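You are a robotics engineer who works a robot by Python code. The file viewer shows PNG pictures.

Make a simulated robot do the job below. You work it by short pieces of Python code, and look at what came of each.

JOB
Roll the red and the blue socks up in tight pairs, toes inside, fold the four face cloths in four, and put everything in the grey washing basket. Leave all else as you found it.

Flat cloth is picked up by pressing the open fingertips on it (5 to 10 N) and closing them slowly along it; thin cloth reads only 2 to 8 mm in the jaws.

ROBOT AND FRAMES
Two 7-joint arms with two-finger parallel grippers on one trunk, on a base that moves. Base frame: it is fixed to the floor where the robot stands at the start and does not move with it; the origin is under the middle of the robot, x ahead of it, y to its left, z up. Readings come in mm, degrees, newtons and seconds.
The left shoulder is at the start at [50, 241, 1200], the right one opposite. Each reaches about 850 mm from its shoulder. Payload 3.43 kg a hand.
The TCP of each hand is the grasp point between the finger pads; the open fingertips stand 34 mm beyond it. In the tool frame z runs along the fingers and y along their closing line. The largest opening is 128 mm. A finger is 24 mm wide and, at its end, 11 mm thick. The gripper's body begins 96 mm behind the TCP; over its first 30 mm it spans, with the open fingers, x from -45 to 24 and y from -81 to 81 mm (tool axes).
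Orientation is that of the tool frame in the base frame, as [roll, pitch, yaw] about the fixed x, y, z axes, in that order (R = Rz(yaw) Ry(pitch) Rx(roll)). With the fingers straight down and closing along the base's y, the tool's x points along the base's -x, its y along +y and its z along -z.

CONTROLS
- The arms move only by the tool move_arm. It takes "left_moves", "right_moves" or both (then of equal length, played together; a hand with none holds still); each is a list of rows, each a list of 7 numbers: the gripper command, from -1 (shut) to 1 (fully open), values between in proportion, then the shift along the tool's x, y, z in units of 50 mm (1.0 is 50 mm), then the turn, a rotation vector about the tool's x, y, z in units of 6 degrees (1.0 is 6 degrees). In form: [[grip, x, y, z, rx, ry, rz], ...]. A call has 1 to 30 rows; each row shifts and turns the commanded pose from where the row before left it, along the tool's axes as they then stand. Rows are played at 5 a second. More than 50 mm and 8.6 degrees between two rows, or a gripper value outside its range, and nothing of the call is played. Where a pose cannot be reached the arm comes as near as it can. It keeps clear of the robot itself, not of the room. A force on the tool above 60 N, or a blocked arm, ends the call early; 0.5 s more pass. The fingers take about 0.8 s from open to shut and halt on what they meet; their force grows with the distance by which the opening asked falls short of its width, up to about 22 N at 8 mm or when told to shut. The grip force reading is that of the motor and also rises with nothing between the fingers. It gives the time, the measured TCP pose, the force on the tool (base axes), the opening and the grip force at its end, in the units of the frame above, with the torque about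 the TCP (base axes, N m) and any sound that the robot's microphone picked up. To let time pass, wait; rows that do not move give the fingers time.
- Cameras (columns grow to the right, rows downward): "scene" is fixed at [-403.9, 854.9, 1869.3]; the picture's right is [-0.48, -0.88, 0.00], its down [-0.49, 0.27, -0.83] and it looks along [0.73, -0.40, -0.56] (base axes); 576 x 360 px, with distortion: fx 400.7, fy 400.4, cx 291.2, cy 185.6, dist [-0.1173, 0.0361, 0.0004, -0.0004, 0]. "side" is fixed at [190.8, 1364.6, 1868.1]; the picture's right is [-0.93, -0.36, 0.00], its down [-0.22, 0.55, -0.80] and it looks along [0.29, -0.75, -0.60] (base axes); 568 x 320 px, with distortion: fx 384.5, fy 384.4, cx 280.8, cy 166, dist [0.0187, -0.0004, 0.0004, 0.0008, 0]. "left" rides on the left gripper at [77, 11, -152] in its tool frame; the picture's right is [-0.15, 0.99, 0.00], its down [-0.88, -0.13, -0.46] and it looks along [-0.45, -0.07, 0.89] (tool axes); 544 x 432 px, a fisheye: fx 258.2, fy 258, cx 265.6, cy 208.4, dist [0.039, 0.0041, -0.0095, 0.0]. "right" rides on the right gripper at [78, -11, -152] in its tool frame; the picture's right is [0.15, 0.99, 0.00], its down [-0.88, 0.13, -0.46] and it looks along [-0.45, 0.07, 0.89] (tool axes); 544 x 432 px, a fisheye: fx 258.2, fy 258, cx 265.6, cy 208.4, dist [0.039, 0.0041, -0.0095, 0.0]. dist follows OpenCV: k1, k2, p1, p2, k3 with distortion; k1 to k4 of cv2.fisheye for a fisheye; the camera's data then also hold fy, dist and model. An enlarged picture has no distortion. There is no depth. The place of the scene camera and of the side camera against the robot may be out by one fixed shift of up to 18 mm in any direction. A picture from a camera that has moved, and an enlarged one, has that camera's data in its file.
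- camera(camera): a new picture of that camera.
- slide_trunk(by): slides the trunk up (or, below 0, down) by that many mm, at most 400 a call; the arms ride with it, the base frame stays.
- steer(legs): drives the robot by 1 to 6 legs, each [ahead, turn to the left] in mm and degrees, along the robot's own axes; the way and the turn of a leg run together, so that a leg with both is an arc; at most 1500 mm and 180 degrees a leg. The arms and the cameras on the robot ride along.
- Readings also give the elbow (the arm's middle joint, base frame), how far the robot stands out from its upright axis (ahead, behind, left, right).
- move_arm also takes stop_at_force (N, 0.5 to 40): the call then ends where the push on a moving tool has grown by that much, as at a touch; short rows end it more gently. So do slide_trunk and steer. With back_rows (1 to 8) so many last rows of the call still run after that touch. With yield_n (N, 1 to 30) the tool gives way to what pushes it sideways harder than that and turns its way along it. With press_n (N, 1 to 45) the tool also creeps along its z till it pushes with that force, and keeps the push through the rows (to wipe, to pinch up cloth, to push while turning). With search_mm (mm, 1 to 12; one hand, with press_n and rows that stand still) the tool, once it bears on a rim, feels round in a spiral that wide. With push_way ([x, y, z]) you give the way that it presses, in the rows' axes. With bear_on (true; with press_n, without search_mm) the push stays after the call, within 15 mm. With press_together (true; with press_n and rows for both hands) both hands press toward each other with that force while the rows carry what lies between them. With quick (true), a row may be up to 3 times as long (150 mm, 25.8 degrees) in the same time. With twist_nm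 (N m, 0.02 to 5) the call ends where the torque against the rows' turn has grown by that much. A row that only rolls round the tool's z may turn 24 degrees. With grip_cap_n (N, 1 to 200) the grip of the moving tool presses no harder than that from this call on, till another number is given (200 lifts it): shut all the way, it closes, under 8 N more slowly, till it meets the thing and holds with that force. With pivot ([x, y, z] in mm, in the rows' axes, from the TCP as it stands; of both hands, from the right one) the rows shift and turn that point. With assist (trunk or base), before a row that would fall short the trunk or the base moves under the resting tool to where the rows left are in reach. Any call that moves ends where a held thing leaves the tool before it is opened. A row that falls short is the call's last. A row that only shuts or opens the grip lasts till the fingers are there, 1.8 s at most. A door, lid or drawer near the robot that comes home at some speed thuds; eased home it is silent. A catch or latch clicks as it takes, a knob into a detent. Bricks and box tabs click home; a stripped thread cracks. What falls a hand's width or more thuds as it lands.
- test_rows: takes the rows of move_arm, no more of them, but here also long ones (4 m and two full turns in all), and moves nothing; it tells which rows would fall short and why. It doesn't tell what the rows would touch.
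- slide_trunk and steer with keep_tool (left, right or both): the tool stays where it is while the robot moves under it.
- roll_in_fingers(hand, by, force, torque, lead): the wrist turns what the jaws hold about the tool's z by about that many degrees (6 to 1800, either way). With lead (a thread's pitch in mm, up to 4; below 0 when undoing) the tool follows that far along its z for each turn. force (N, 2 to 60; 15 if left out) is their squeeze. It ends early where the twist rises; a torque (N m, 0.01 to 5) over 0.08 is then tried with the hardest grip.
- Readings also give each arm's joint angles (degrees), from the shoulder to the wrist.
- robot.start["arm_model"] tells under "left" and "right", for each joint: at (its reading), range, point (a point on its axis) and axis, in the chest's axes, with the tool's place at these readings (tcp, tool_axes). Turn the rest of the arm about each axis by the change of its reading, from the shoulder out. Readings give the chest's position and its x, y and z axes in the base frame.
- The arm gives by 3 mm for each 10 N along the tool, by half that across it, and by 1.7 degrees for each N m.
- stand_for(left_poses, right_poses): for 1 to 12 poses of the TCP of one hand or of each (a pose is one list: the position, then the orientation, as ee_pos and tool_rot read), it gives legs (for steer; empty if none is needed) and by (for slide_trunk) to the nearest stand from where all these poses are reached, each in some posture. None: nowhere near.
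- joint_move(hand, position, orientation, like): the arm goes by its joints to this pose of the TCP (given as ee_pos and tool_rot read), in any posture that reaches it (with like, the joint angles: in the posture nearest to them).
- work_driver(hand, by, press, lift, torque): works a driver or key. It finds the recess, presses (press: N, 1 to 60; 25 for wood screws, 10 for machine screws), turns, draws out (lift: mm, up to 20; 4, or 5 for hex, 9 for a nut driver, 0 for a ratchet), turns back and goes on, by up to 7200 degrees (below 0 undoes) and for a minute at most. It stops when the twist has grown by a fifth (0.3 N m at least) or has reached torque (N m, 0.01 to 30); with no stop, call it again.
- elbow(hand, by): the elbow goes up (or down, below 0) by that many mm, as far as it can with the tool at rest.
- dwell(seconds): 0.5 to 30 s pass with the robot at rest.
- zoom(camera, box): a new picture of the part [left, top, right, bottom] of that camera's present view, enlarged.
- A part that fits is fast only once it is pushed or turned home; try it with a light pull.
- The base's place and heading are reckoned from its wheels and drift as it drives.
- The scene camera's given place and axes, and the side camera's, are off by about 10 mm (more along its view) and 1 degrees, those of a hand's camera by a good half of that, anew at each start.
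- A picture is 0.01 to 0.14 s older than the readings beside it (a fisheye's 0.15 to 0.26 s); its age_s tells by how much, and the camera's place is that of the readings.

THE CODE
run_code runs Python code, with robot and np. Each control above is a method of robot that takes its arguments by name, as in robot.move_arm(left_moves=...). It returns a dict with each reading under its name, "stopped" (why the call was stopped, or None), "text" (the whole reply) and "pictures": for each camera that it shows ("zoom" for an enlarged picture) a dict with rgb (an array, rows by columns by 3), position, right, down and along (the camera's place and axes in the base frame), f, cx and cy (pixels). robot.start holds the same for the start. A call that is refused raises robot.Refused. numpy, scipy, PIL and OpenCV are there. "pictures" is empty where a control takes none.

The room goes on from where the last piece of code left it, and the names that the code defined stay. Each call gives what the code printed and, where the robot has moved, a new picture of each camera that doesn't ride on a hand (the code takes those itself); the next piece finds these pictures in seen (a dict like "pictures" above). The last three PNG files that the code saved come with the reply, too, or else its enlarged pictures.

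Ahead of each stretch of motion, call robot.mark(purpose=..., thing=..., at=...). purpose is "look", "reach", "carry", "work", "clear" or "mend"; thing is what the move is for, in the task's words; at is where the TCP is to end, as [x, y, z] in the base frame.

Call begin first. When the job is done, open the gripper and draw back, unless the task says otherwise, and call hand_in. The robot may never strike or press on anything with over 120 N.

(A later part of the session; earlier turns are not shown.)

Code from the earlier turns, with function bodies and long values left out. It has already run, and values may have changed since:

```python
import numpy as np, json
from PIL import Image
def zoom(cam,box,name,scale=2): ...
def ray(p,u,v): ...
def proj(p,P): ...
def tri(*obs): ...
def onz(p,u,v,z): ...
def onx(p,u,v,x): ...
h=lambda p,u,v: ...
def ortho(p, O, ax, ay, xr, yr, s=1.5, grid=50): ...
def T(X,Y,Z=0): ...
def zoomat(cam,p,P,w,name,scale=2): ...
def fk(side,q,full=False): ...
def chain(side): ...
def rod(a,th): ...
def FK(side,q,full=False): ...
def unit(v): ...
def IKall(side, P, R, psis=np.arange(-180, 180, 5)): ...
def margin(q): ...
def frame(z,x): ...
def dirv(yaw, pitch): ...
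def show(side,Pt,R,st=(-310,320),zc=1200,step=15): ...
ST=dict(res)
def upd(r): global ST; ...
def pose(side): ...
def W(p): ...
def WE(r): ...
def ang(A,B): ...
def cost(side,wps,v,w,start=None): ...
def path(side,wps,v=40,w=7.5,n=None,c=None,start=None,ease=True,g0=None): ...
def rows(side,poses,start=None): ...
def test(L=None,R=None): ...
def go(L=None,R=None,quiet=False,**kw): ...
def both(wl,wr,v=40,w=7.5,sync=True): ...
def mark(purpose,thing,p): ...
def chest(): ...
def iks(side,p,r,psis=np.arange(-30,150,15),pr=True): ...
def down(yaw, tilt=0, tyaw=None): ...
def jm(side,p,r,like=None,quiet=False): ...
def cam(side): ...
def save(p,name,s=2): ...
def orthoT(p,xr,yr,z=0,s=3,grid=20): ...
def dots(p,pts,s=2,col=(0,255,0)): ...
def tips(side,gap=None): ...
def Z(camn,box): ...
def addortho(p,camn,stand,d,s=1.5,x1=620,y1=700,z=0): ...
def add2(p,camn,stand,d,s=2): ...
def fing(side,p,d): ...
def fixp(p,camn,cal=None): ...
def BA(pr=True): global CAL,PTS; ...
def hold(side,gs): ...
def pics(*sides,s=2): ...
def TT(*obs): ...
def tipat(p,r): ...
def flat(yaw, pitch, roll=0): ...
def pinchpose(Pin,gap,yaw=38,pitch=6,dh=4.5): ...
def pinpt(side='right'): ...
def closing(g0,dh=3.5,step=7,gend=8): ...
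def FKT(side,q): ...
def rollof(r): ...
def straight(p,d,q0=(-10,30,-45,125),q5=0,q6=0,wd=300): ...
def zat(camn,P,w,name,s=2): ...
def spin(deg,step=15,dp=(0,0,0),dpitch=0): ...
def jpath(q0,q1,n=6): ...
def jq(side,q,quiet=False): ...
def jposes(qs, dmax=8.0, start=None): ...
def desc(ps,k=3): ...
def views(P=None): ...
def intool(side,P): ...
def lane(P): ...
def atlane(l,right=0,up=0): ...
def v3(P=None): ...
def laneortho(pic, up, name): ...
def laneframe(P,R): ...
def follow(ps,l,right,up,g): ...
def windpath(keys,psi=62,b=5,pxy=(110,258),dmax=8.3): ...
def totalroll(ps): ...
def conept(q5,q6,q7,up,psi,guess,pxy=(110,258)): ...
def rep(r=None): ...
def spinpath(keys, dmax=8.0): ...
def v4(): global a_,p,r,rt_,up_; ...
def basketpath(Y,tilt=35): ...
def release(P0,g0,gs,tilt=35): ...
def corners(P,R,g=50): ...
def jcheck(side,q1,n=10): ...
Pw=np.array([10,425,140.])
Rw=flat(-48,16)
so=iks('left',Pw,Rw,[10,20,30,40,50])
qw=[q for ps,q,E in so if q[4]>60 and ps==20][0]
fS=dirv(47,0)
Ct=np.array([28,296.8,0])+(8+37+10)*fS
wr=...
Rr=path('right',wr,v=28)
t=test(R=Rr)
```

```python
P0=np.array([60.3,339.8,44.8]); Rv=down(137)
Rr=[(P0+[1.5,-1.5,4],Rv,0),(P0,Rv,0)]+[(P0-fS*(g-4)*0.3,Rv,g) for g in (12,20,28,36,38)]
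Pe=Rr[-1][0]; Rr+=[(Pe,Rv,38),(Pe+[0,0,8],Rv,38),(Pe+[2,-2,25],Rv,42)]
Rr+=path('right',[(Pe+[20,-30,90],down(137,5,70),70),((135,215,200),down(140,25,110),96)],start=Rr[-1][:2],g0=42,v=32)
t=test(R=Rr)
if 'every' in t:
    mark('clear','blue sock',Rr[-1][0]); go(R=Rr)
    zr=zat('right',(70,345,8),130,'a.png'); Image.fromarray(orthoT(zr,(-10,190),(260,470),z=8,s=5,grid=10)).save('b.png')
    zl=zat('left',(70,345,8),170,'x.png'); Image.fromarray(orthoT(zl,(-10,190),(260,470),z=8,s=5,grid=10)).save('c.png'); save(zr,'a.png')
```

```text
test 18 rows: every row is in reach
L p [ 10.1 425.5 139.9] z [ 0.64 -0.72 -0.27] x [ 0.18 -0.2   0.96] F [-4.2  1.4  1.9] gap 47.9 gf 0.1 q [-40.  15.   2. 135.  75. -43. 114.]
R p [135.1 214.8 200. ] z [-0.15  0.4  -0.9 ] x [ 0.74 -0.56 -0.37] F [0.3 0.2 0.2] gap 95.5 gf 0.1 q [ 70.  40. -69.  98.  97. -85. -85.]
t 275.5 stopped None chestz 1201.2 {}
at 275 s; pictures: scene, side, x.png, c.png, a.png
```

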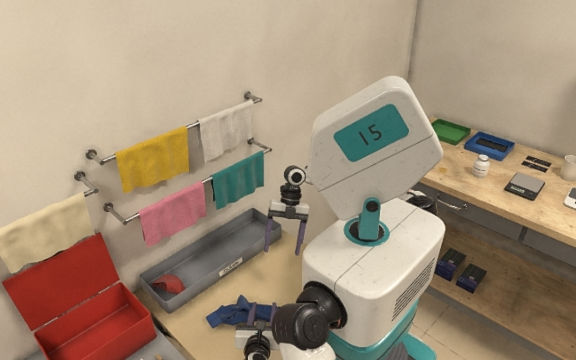

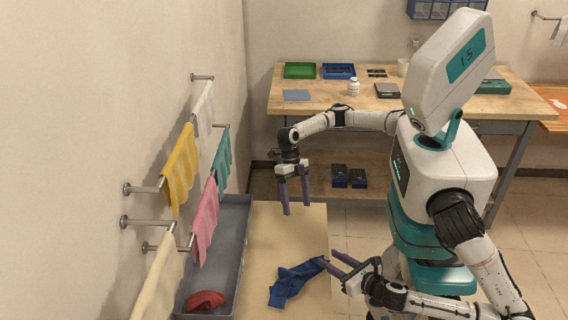

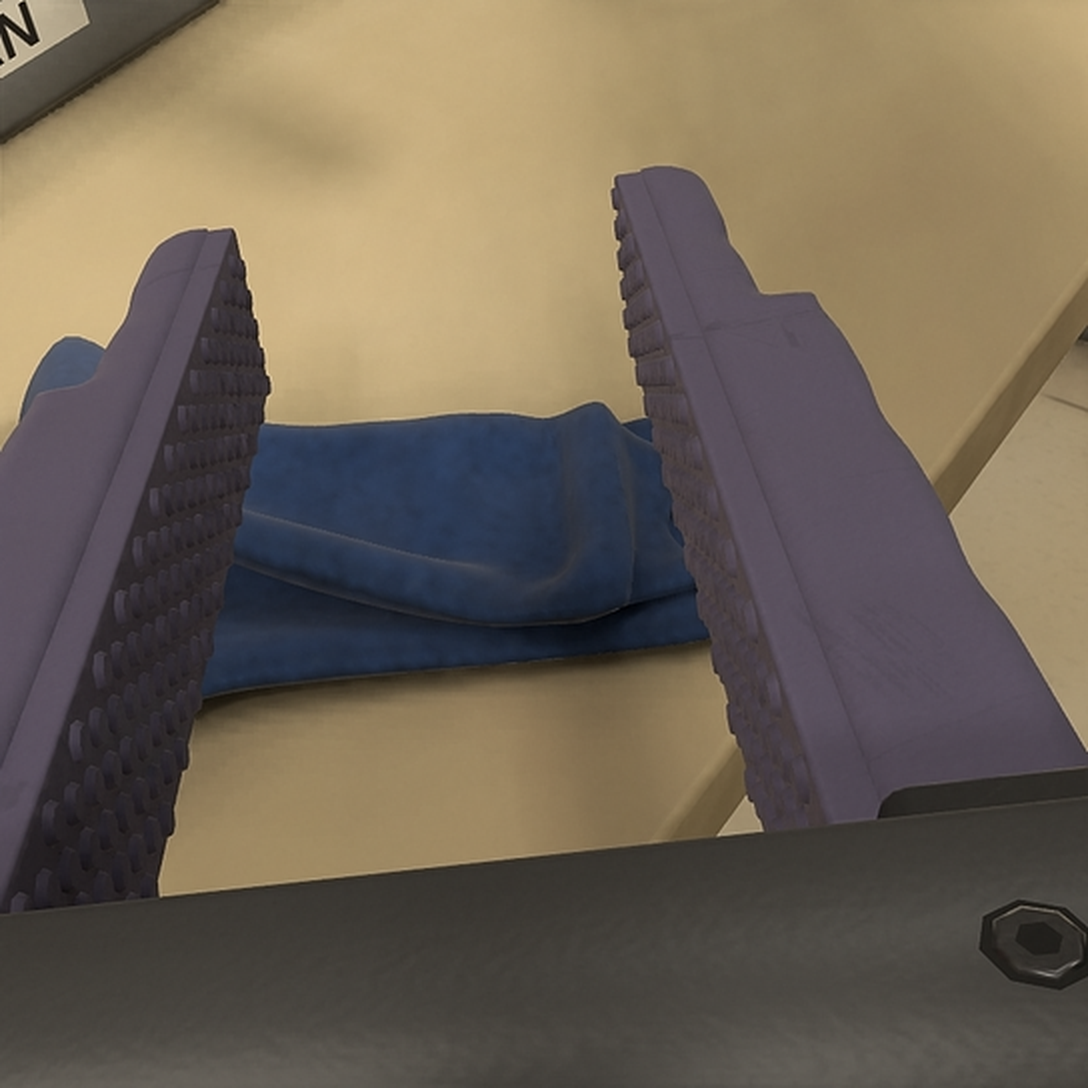

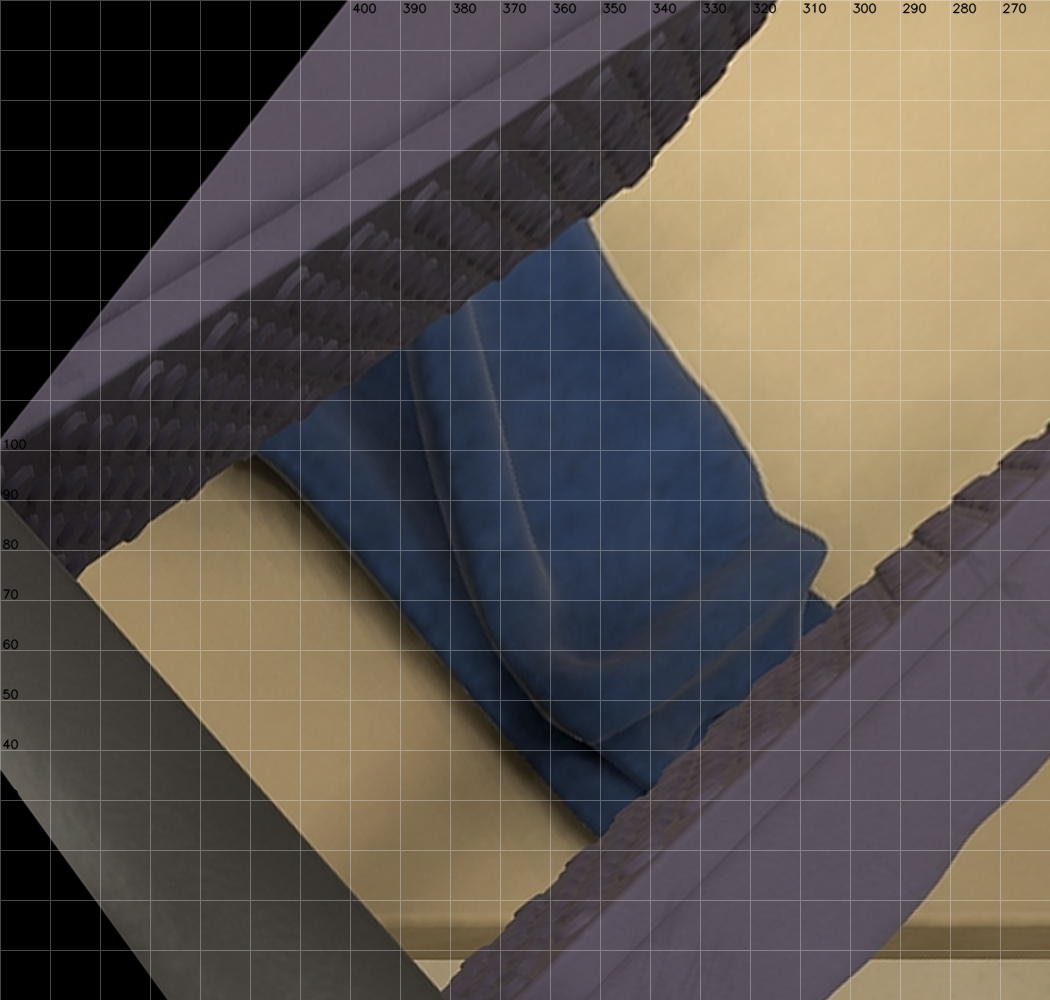

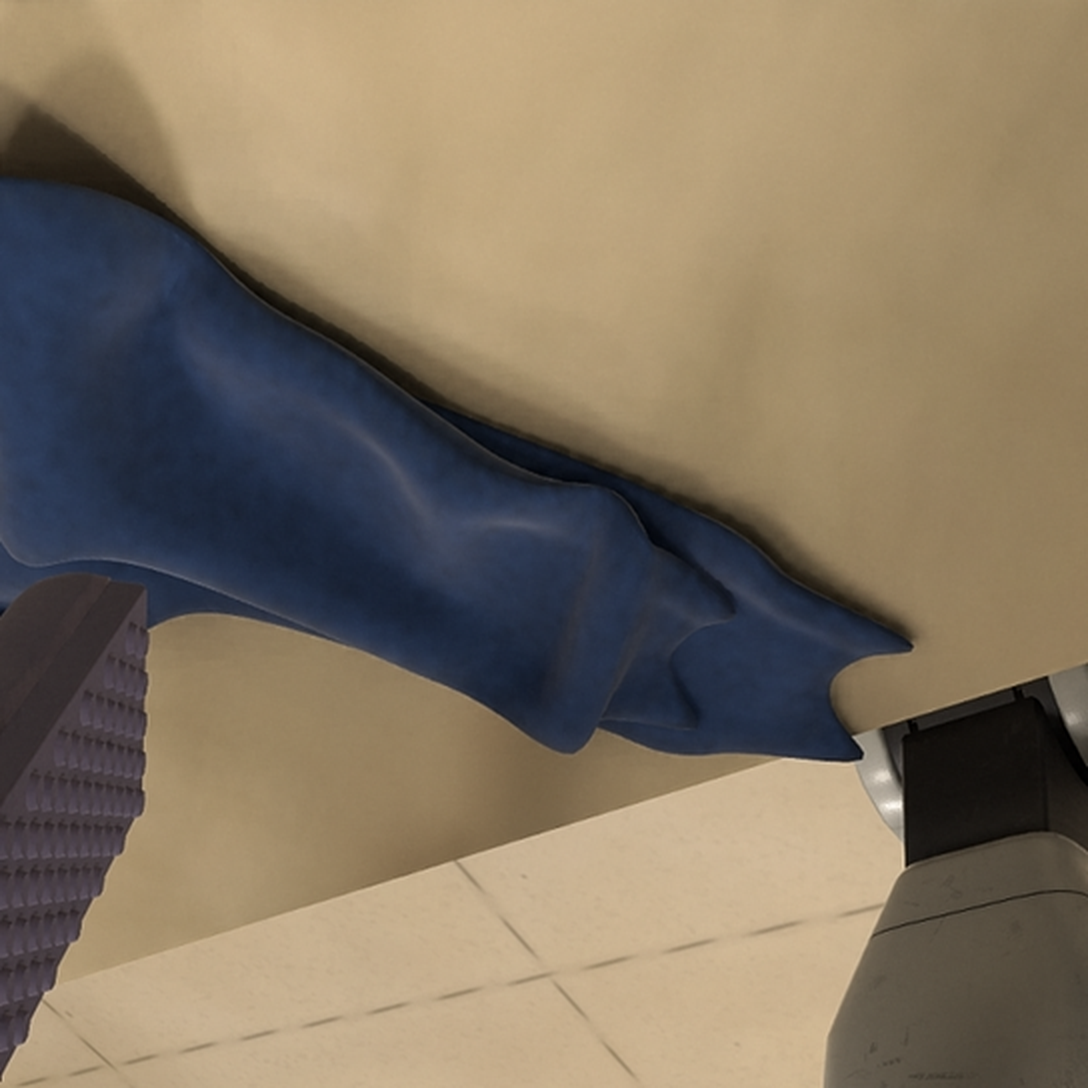

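View b.png

```text
The path b.png is not an absolute path, it should start with `/`. Maybe you meant /b.png?
```

```python
Image.fromarray(orthoT(zr,(-20,170),(250,440),z=7,s=5,grid=10)).save('b.png')
zs=zat('side',(60,340,8),60,'a.png')
```

```text
at 275 s; pictures: b.png, a.png
```

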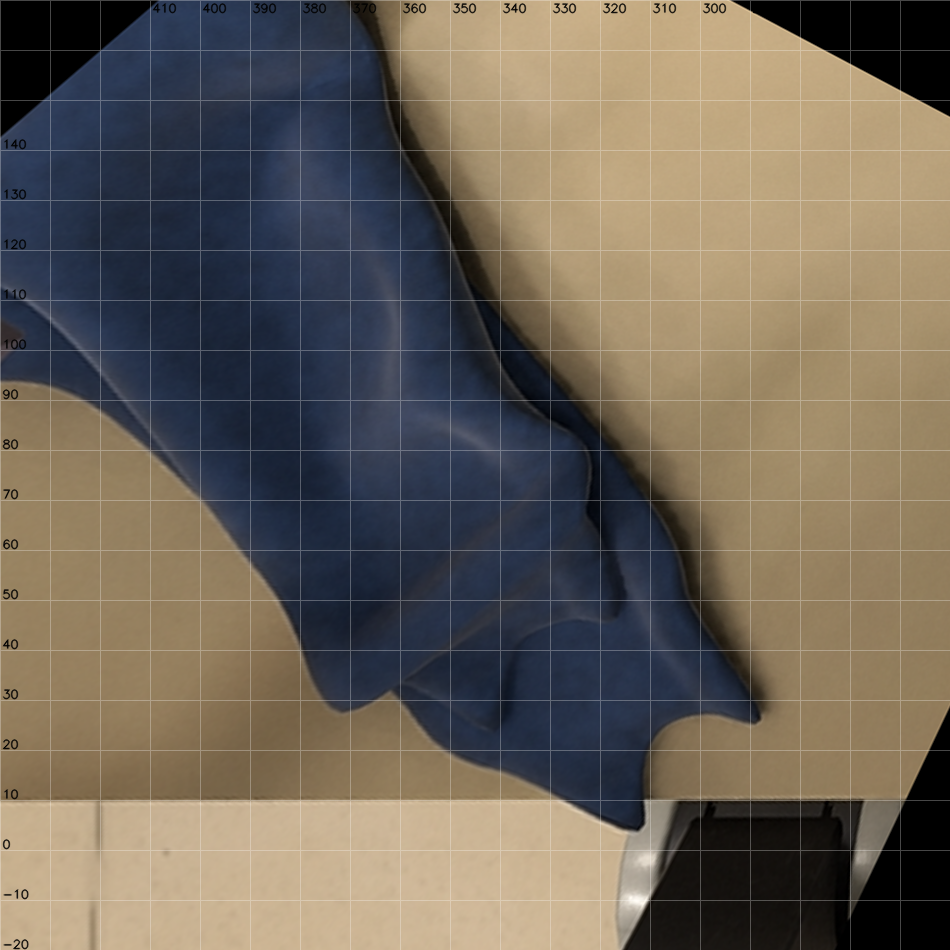

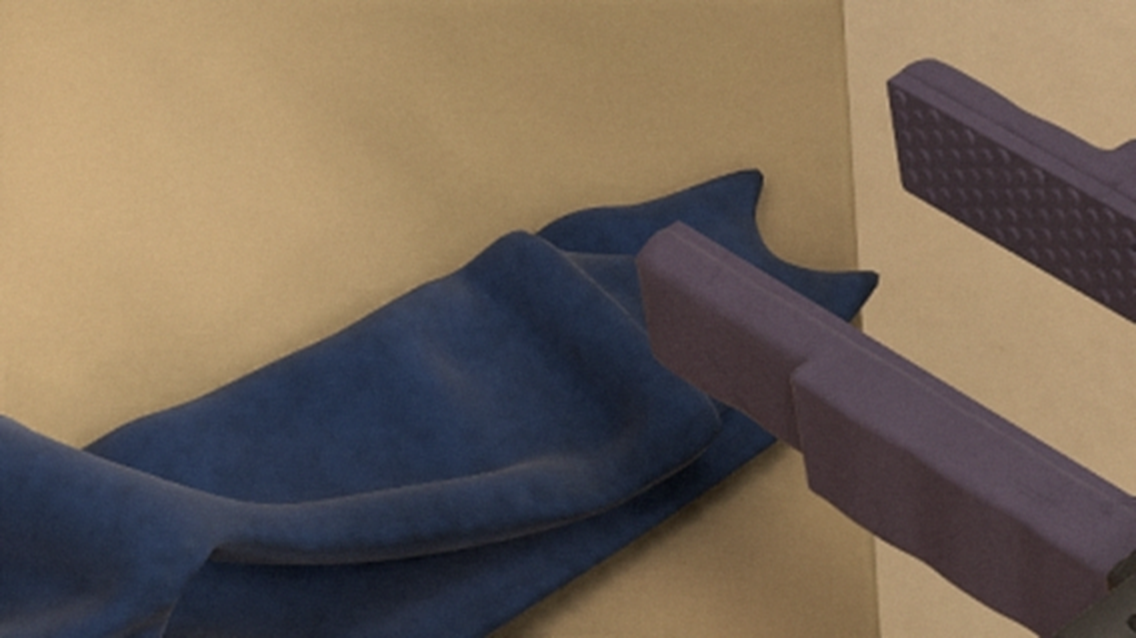

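```python
def pinchposeL(Pin,gap,yaw,pitch=6,dh=0):
    r=flat(yaw,pitch,-np.degrees(np.arcsin(dh/(max(gap,6)+11))))
    return np.array(Pin,float)-r@np.array([-12,-max(gap,6)/2,34]),r
def pinptL():
    p,r=pose('left'); return p+r@np.array([-12,-ST['left_finger_gap']/2,34])
def closingL(g0,dh=3.5,step=7,gend=9):
    p,r=pose('left'); Pin=p+r@np.array([-12,-g0/2,34]); out=[]
    roll0=-np.degrees(np.arcsin(r[2,1]))
    gs=list(np.arange(g0-step,gend,-step))+[gend]
    cmd=gs[:-1]+[0,0,0,0]; tr=[g0]+gs+[gend]*2
    for c,g in zip(cmd,tr):
        ro=max(roll0,np.degrees(np.arcsin(dh/(g+11))))-roll0
        R=r@rod([0,0,1],np.radians(ro)); out.append((Pin-R@np.array([-12,-g/2,34]),R,c))
    return out
yawL=-50; aL=dirv(yawL,0); Pin=np.array([73.5,342.5,10.5]); G=54
wl=[pinchposeL(Pin+aL*8+[0,0,50],G,yawL,9,-2)+(G,),pinchposeL(Pin+aL*9+[0,0,20],G,yawL,7,-3)+(G,),pinchposeL(Pin+aL*2+[0,0,4],G,yawL,6,-3)+(G,),pinchposeL(Pin,G,yawL,6,-3)+(G,)]
L=path('left',wl[:2],v=25)+[((wl[1][0]+wl[2][0])/2,wl[2][1],G),wl[2],wl[3]]
for P_,R_,g in L[-5:]:
    c=corners(P_,R_,G); m=c[:,0]>4; print(P_.round(),'lowest over table',c[m][:,2].min().round(1),'box',c[12:16].round().tolist())
t=test(L=L+[pinchposeL(Pin-[0,0,2],G,yawL,6,4)+(G,),pinchposeL(Pin-[0,0,2],9,yawL,6,1.5)+(G,)])
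```

```text
[ 38. 343.  60.] lowest over table 42.2 box [[-13.0, 433.0, 28.0], [-38.0, 462.0, 33.0], [-43.0, 407.0, 29.0], [-68.0, 436.0, 35.0]]
[ 38. 343.  48.] lowest over table 30.0 box [[-13.0, 432.0, 14.0], [-38.0, 462.0, 19.0], [-43.0, 406.0, 16.0], [-68.0, 436.0, 21.0]]
[ 36. 346.  39.] lowest over table 22.3 box [[-15.0, 434.0, 4.0], [-40.0, 464.0, 8.0], [-45.0, 409.0, 6.0], [-70.0, 438.0, 10.0]]
[ 34. 349.  31.] lowest over table 14.0 box [[-17.0, 437.0, -4.0], [-42.0, 467.0, -0.0], [-48.0, 411.0, -3.0], [-72.0, 441.0, 2.0]]
[ 32. 350.  27.] lowest over table 10.0 box [[-18.0, 439.0, -8.0], [-43.0, 468.0, -4.0], [-49.0, 413.0, -7.0], [-74.0, 443.0, -2.0]]
test 12 rows: every row is in reach
at 275 s; pictures: scene, side
```

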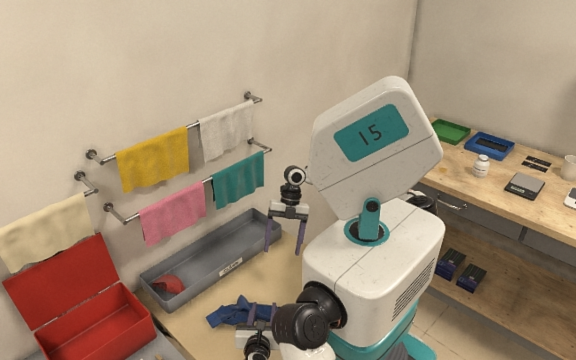

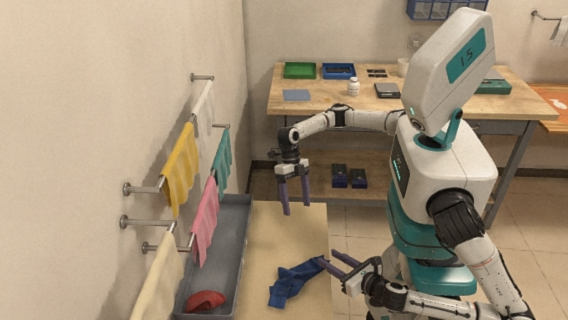

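```python
mark('reach','toes of both blue socks',L[-1][0]); go(L=L); print(pinptL())
zr=zat('right',(55,335,8),90,'a.png'); save(Z('left',[160,100,390,330]),'c.png'); Image.fromarray(orthoT(zr,(-20,130),(270,410),z=7,s=6,grid=10)).save('b.png')
```

```text
L p [ 32.5 349.6  27.8] z [ 0.64 -0.76 -0.11] x [ 0.1  -0.05  0.99] F [-4.2  0.9  4.2] gap 53.0 gf 0.0 q [-29.   4.  -8. 101. 101. -42.  72.]
R p [135.  214.8 200.1] z [-0.15  0.4  -0.9 ] x [ 0.74 -0.56 -0.37] F [-0.5  0.3 -0.7] gap 95.5 gf 0.0 q [ 70.  40. -69.  98.  97. -85. -85.]
t 277.8 stopped None chestz 1201.2 {}
[ 73.2  341.47  11.01]
at 278 s; pictures: scene, side, a.png, c.png, b.png
```

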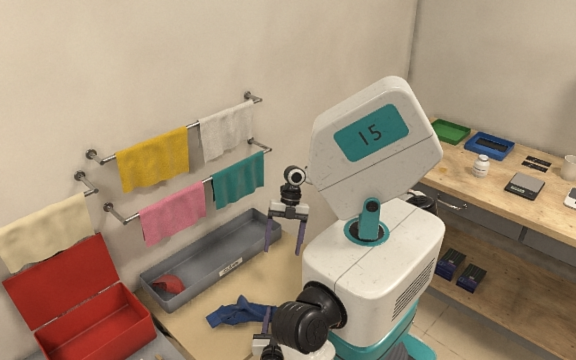

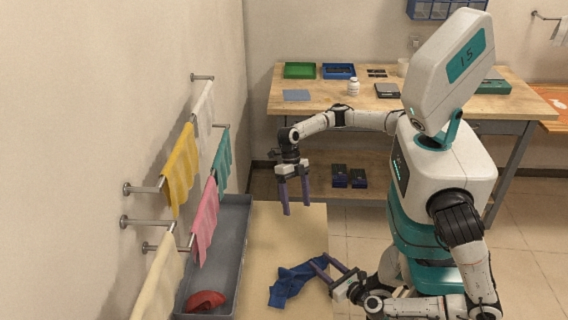

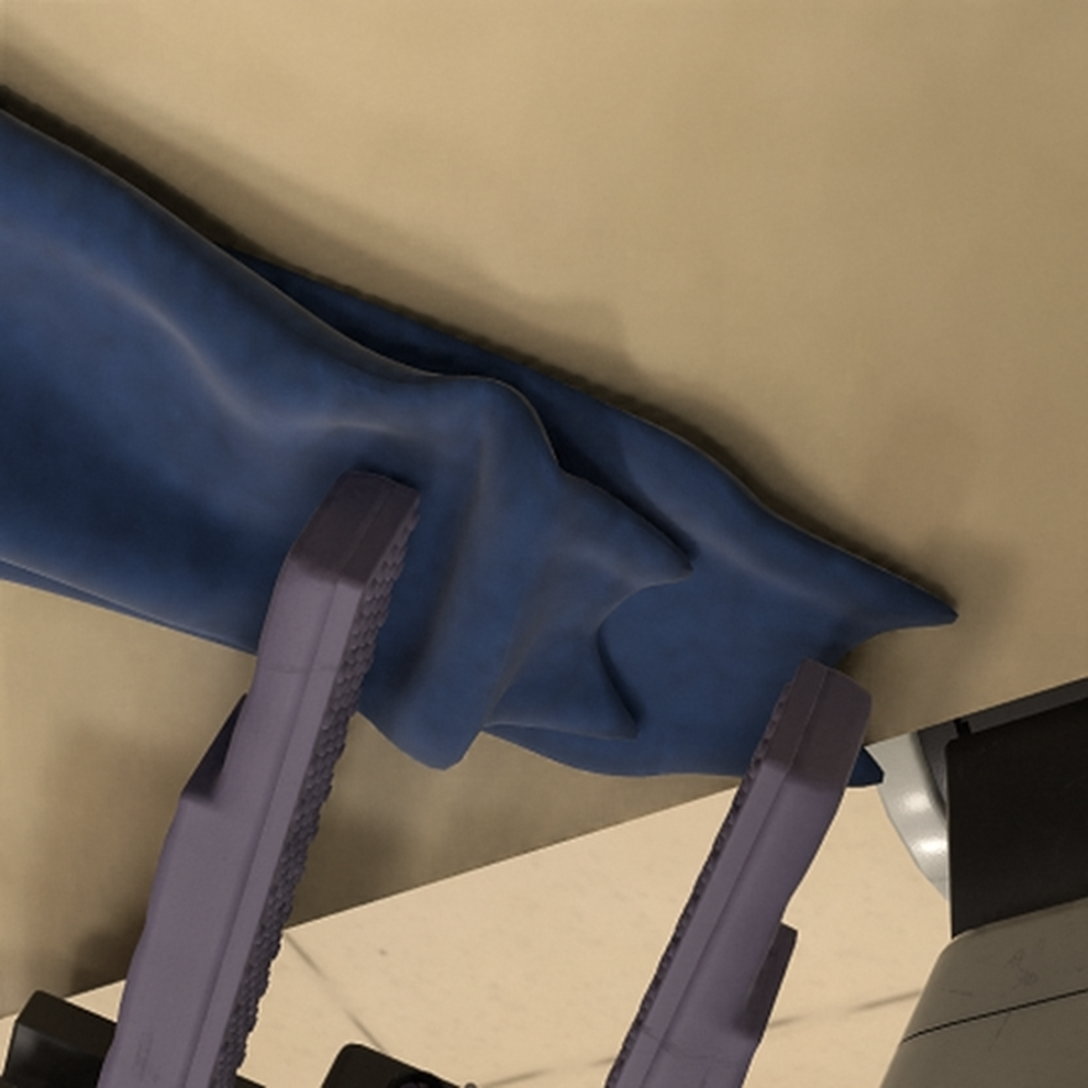

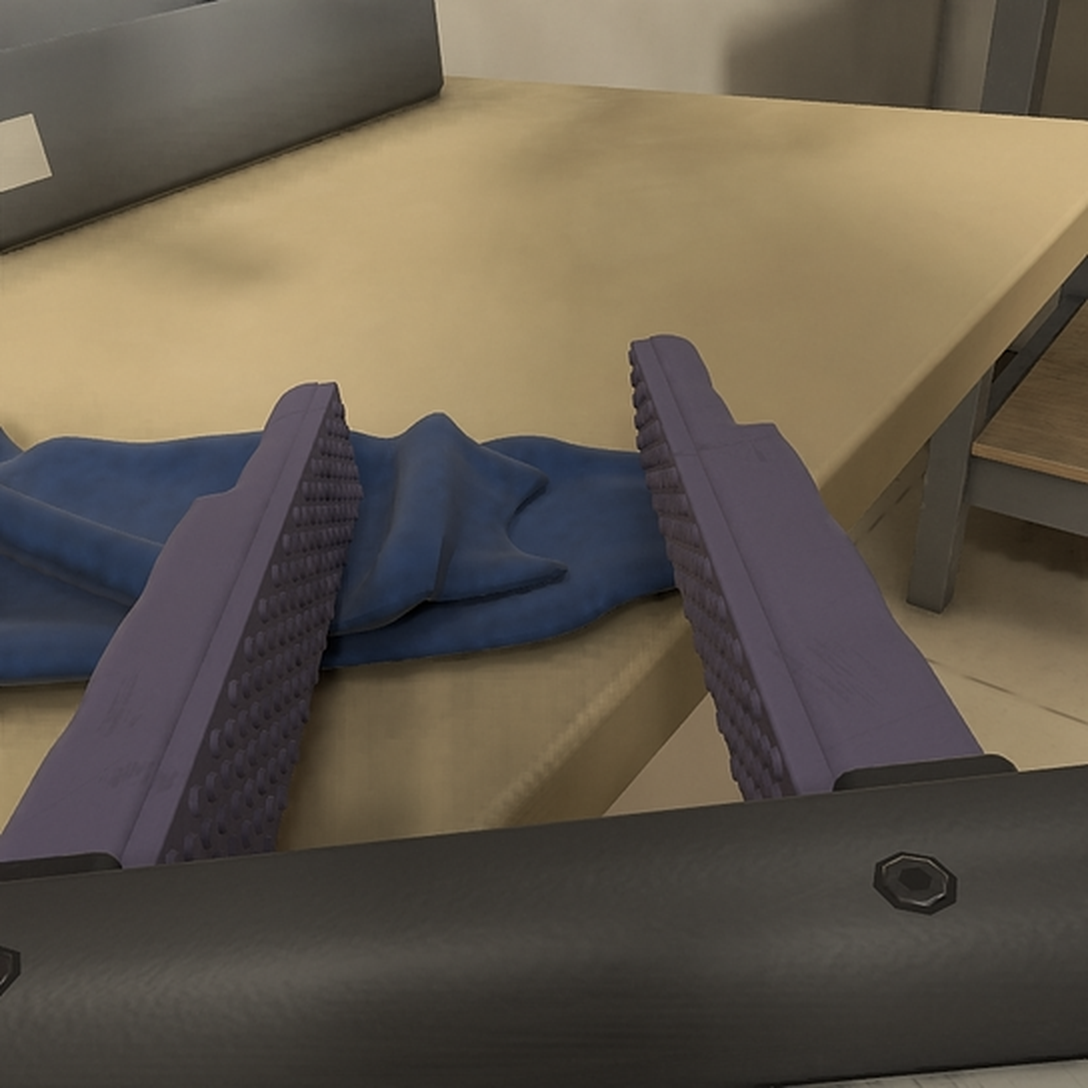

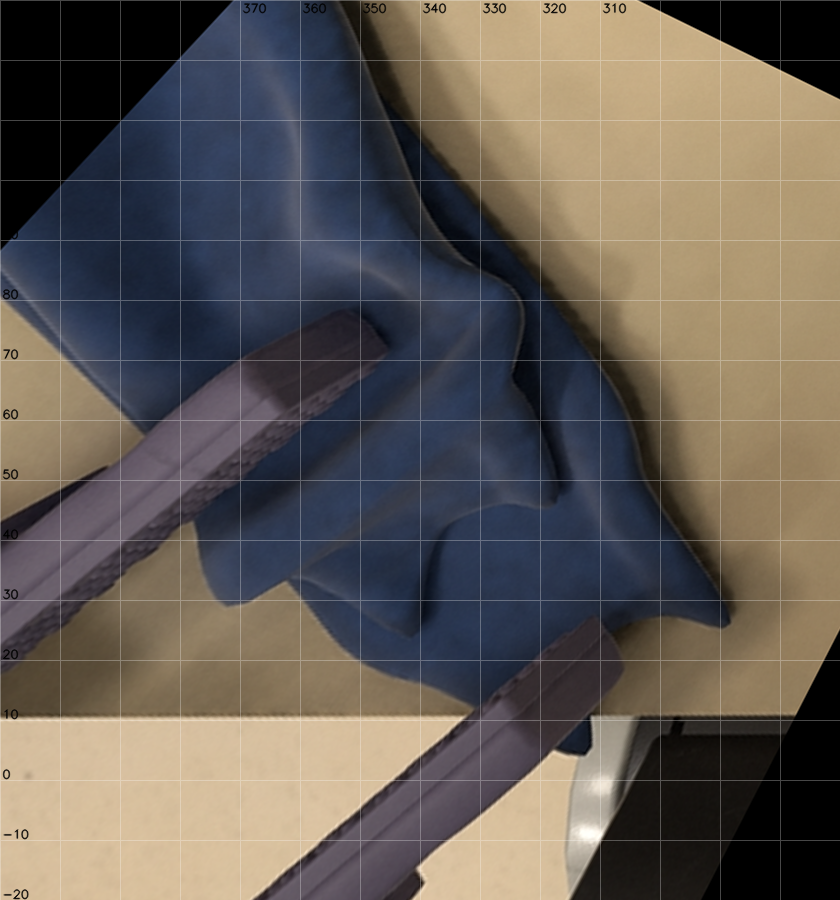

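```python
Pin=pinptL()-[0,0,1.5]; G=53
L=[pinchposeL(Pin+[0,0,1],G,yawL,6,0.5)+(54,)]+[pinchposeL(Pin,G,yawL,6,3.9)+(54,)]*4
r_=L[-1][1]
mark('work','toes of both blue socks',L[-1][0]); go(L=L,press_n=5,push_way=[float(x) for x in r_.T@[0,0,-1]]); print(pinptL())
zr=zat('right',(55,335,8),90,'a.png'); save(Z('left',[160,100,390,330]),'c.png')
Lc=closingL(53); test(L=Lc)
```

```text
L p [ 31.1 349.5  24. ] z [ 0.64 -0.76 -0.1 ] x [ 0.02 -0.12  0.99] F [-5.7  1.5  3.4] gap 53.0 gf 0.0 q [-29.   3.  -8. 100. 101. -43.  64.]
R p [135.  214.8 200.1] z [-0.15  0.4  -0.9 ] x [ 0.74 -0.56 -0.37] F [-0.4  0.2 -0.8] gap 95.5 gf 0.0 q [ 70.  40. -69.  98.  97. -85. -85.]
t 279.0 stopped None chestz 1201.2 {}
[ 73.02 341.91  10.22]
test 10 rows: every row is in reach
at 279 s; pictures: scene, side, a.png, c.png
```

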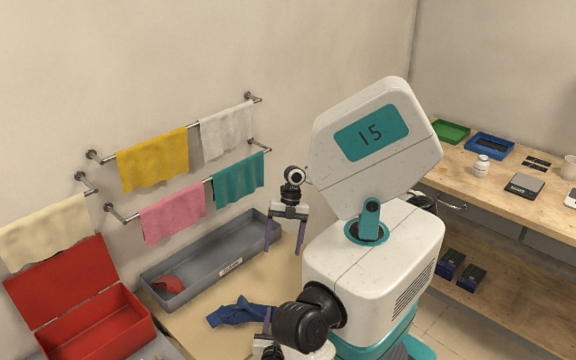

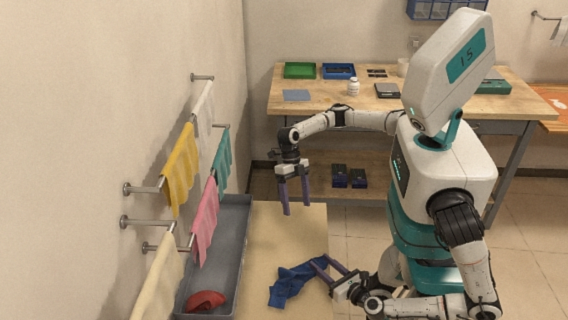

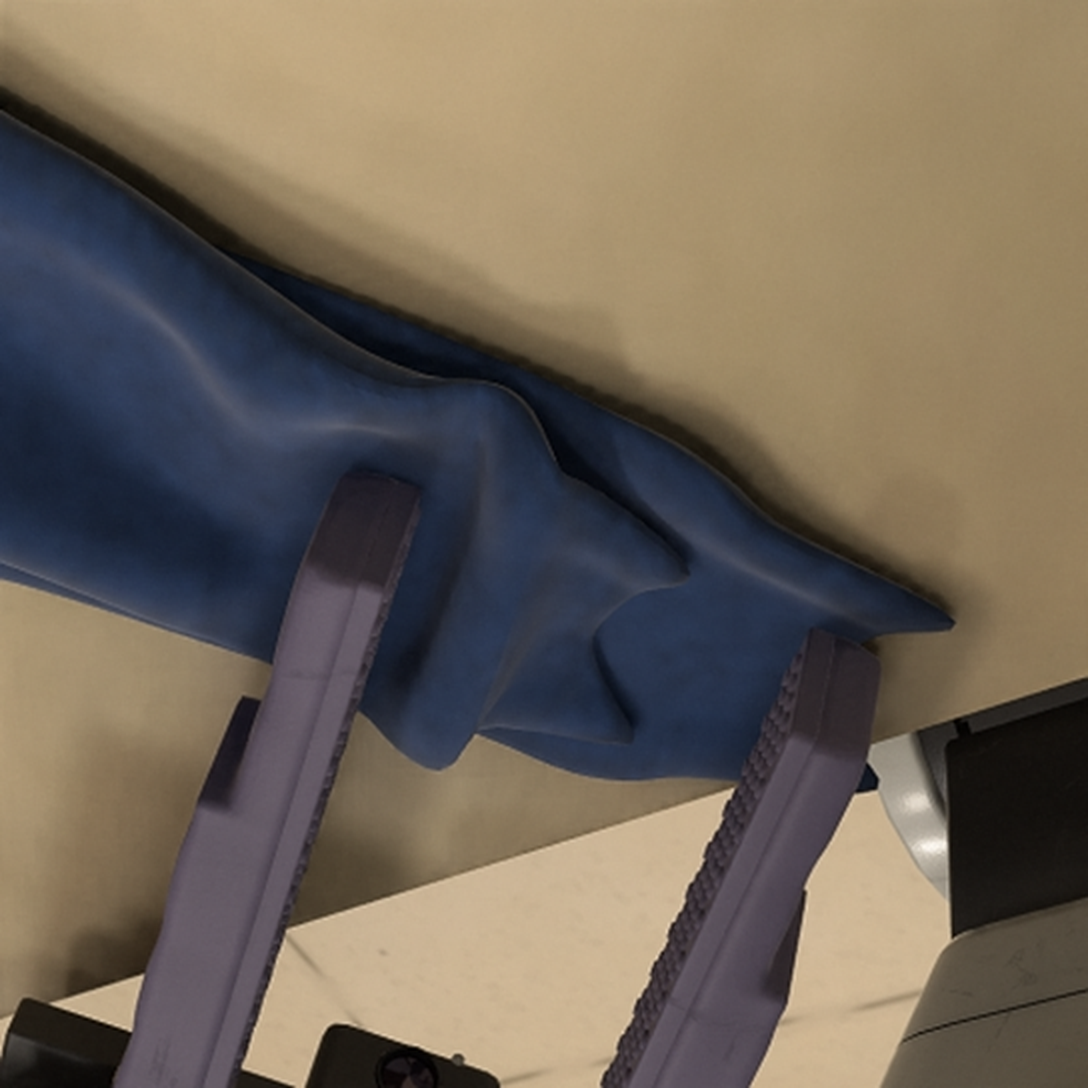

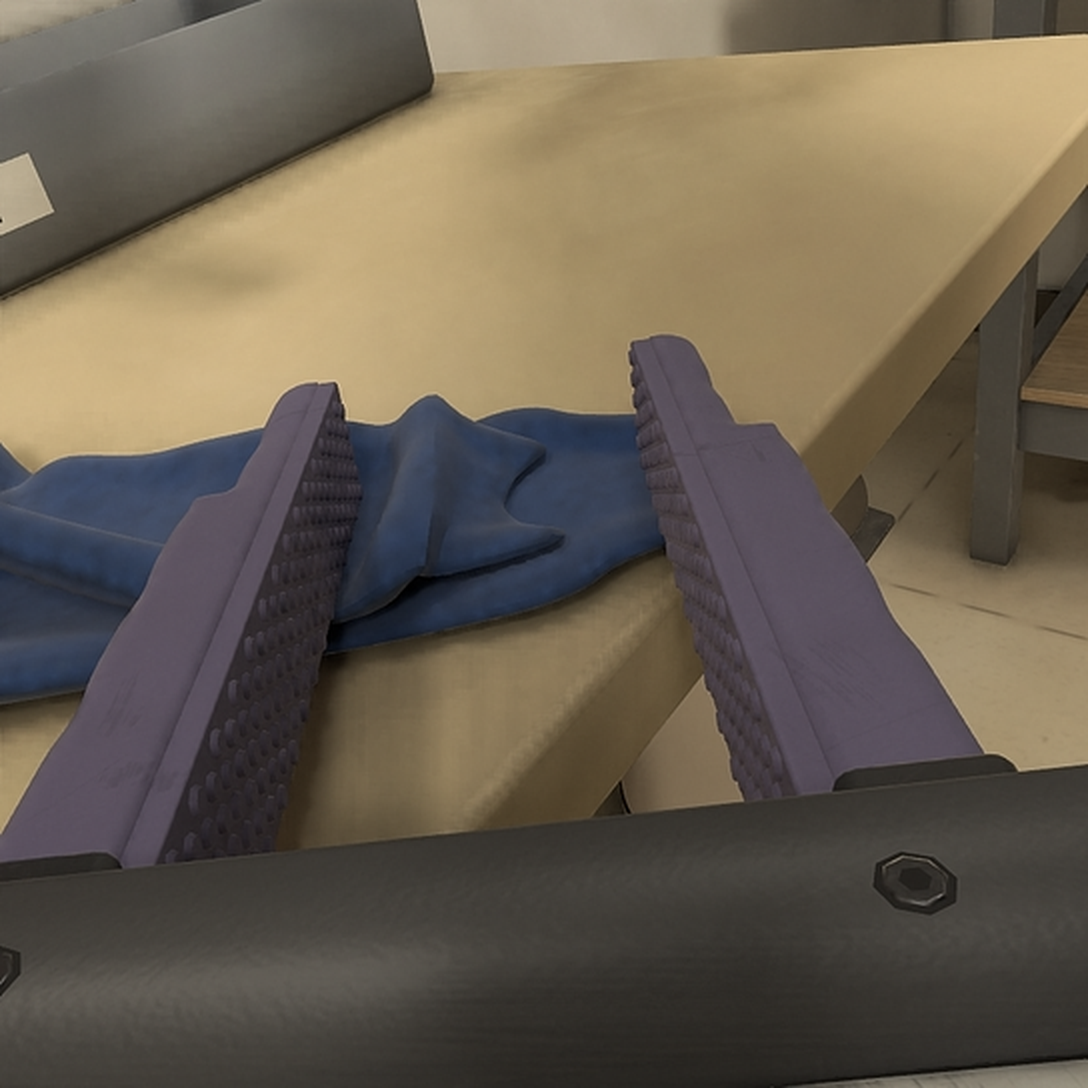

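```python
pl_,rl_=pose('left'); Lc=closingL(53)
go(L=hold('left',[54,54,54])+Lc[:3],press_n=8,push_way=[float(x) for x in rl_.T@[0,0,-1]]); print(pinptL())
zr=zat('right',(55,335,8),90,'a.png'); save(Z('left',[160,100,390,330]),'c.png')
```

```text
L p [ 36.9 353.3  22.8] z [ 0.64 -0.77 -0.09] x [ 0.01 -0.11  0.99] F [-7.5  1.4  5.5] gap 32.3 gf 0.0 q [-28.   3.  -7.  99. 102. -44.  64.]
R p [134.9 214.7 200.2] z [-0.15  0.4  -0.9 ] x [ 0.74 -0.56 -0.37] F [-0.4  0.2 -0.8] gap 95.5 gf 0.0 q [ 70.  40. -69.  98.  97. -85. -85.]
t 280.8 stopped None chestz 1201.2 {}
[ 70.88 338.93   8.76]
at 281 s; pictures: scene, side, a.png, c.png
```

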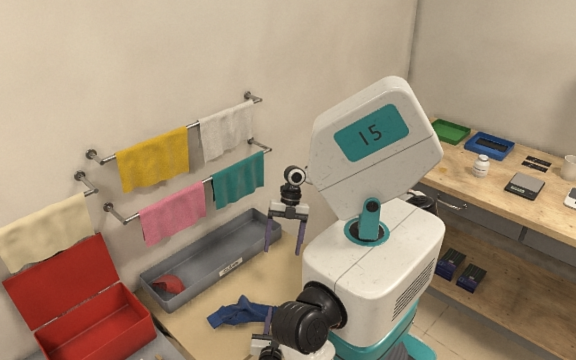

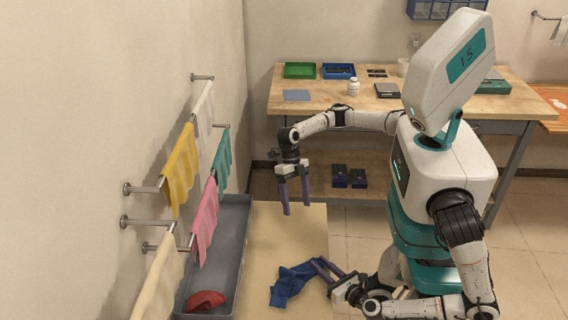

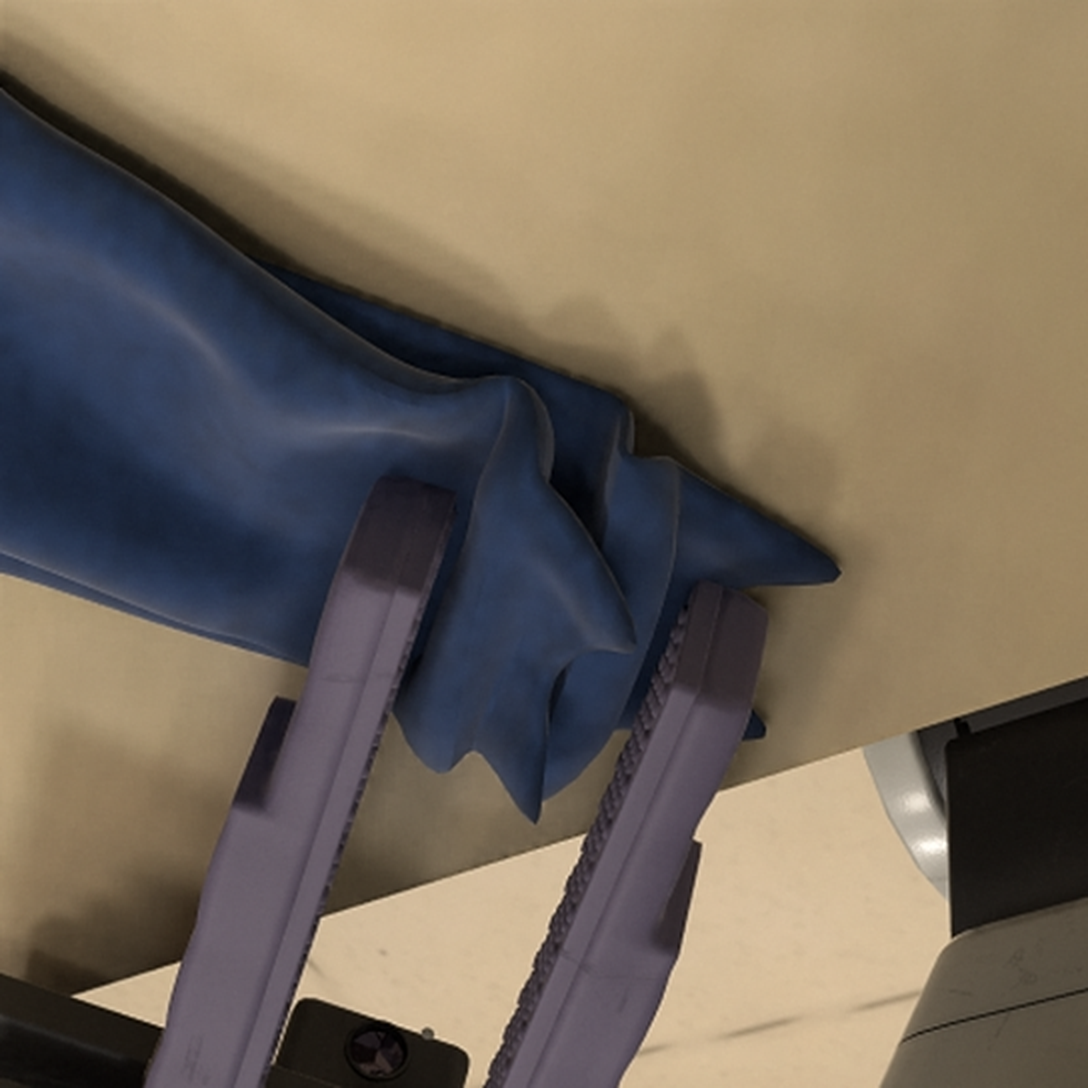

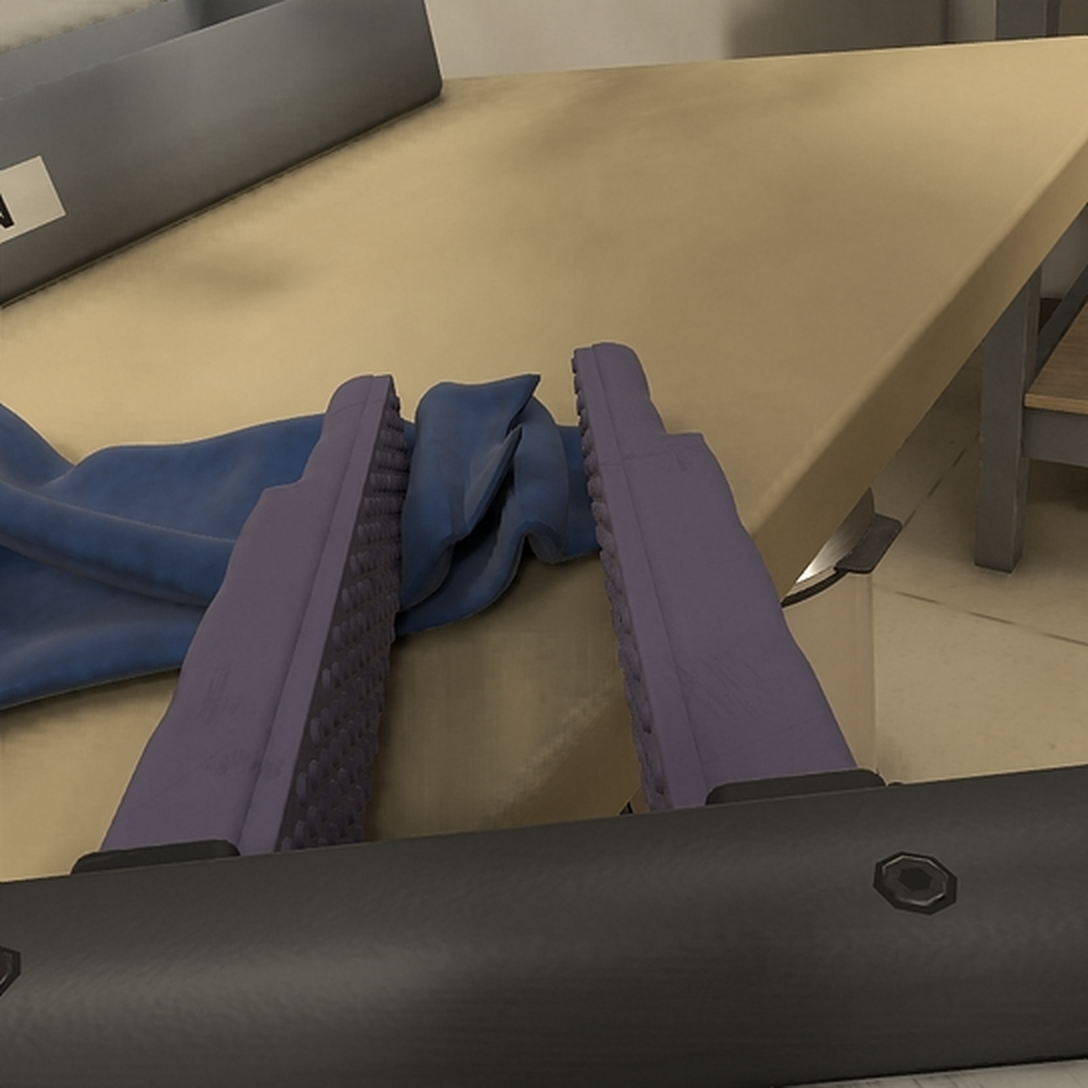

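```python
pl_,rl_=pose('left'); Lc=closingL(32.3,dh=3.2,step=6)
go(L=Lc,press_n=7,push_way=[float(x) for x in rl_.T@[0,0,-1]]); print(pinptL())
zr=zat('right',(60,340,8),90,'a.png'); save(Z('left',[160,100,390,330]),'c.png')
```

```text
L p [ 44.5 360.4  22.9] z [ 0.64 -0.76 -0.1 ] x [-0.06 -0.18  0.98] F [-5.1 -0.7  5.7] gap 7.5 gf 9.8 q [-27.   3.  -6.  98. 102. -44.  59.]
R p [134.9 214.7 200.2] z [-0.15  0.4  -0.9 ] x [ 0.74 -0.56 -0.37] F [-0.3  0.2 -0.8] gap 95.5 gf 0.0 q [ 70.  40. -69.  98.  97. -85. -85.]
t 282.4 stopped None chestz 1201.2 {}
[ 69.82 338.81   8.47]
at 283 s; pictures: scene, side, a.png, c.png
```

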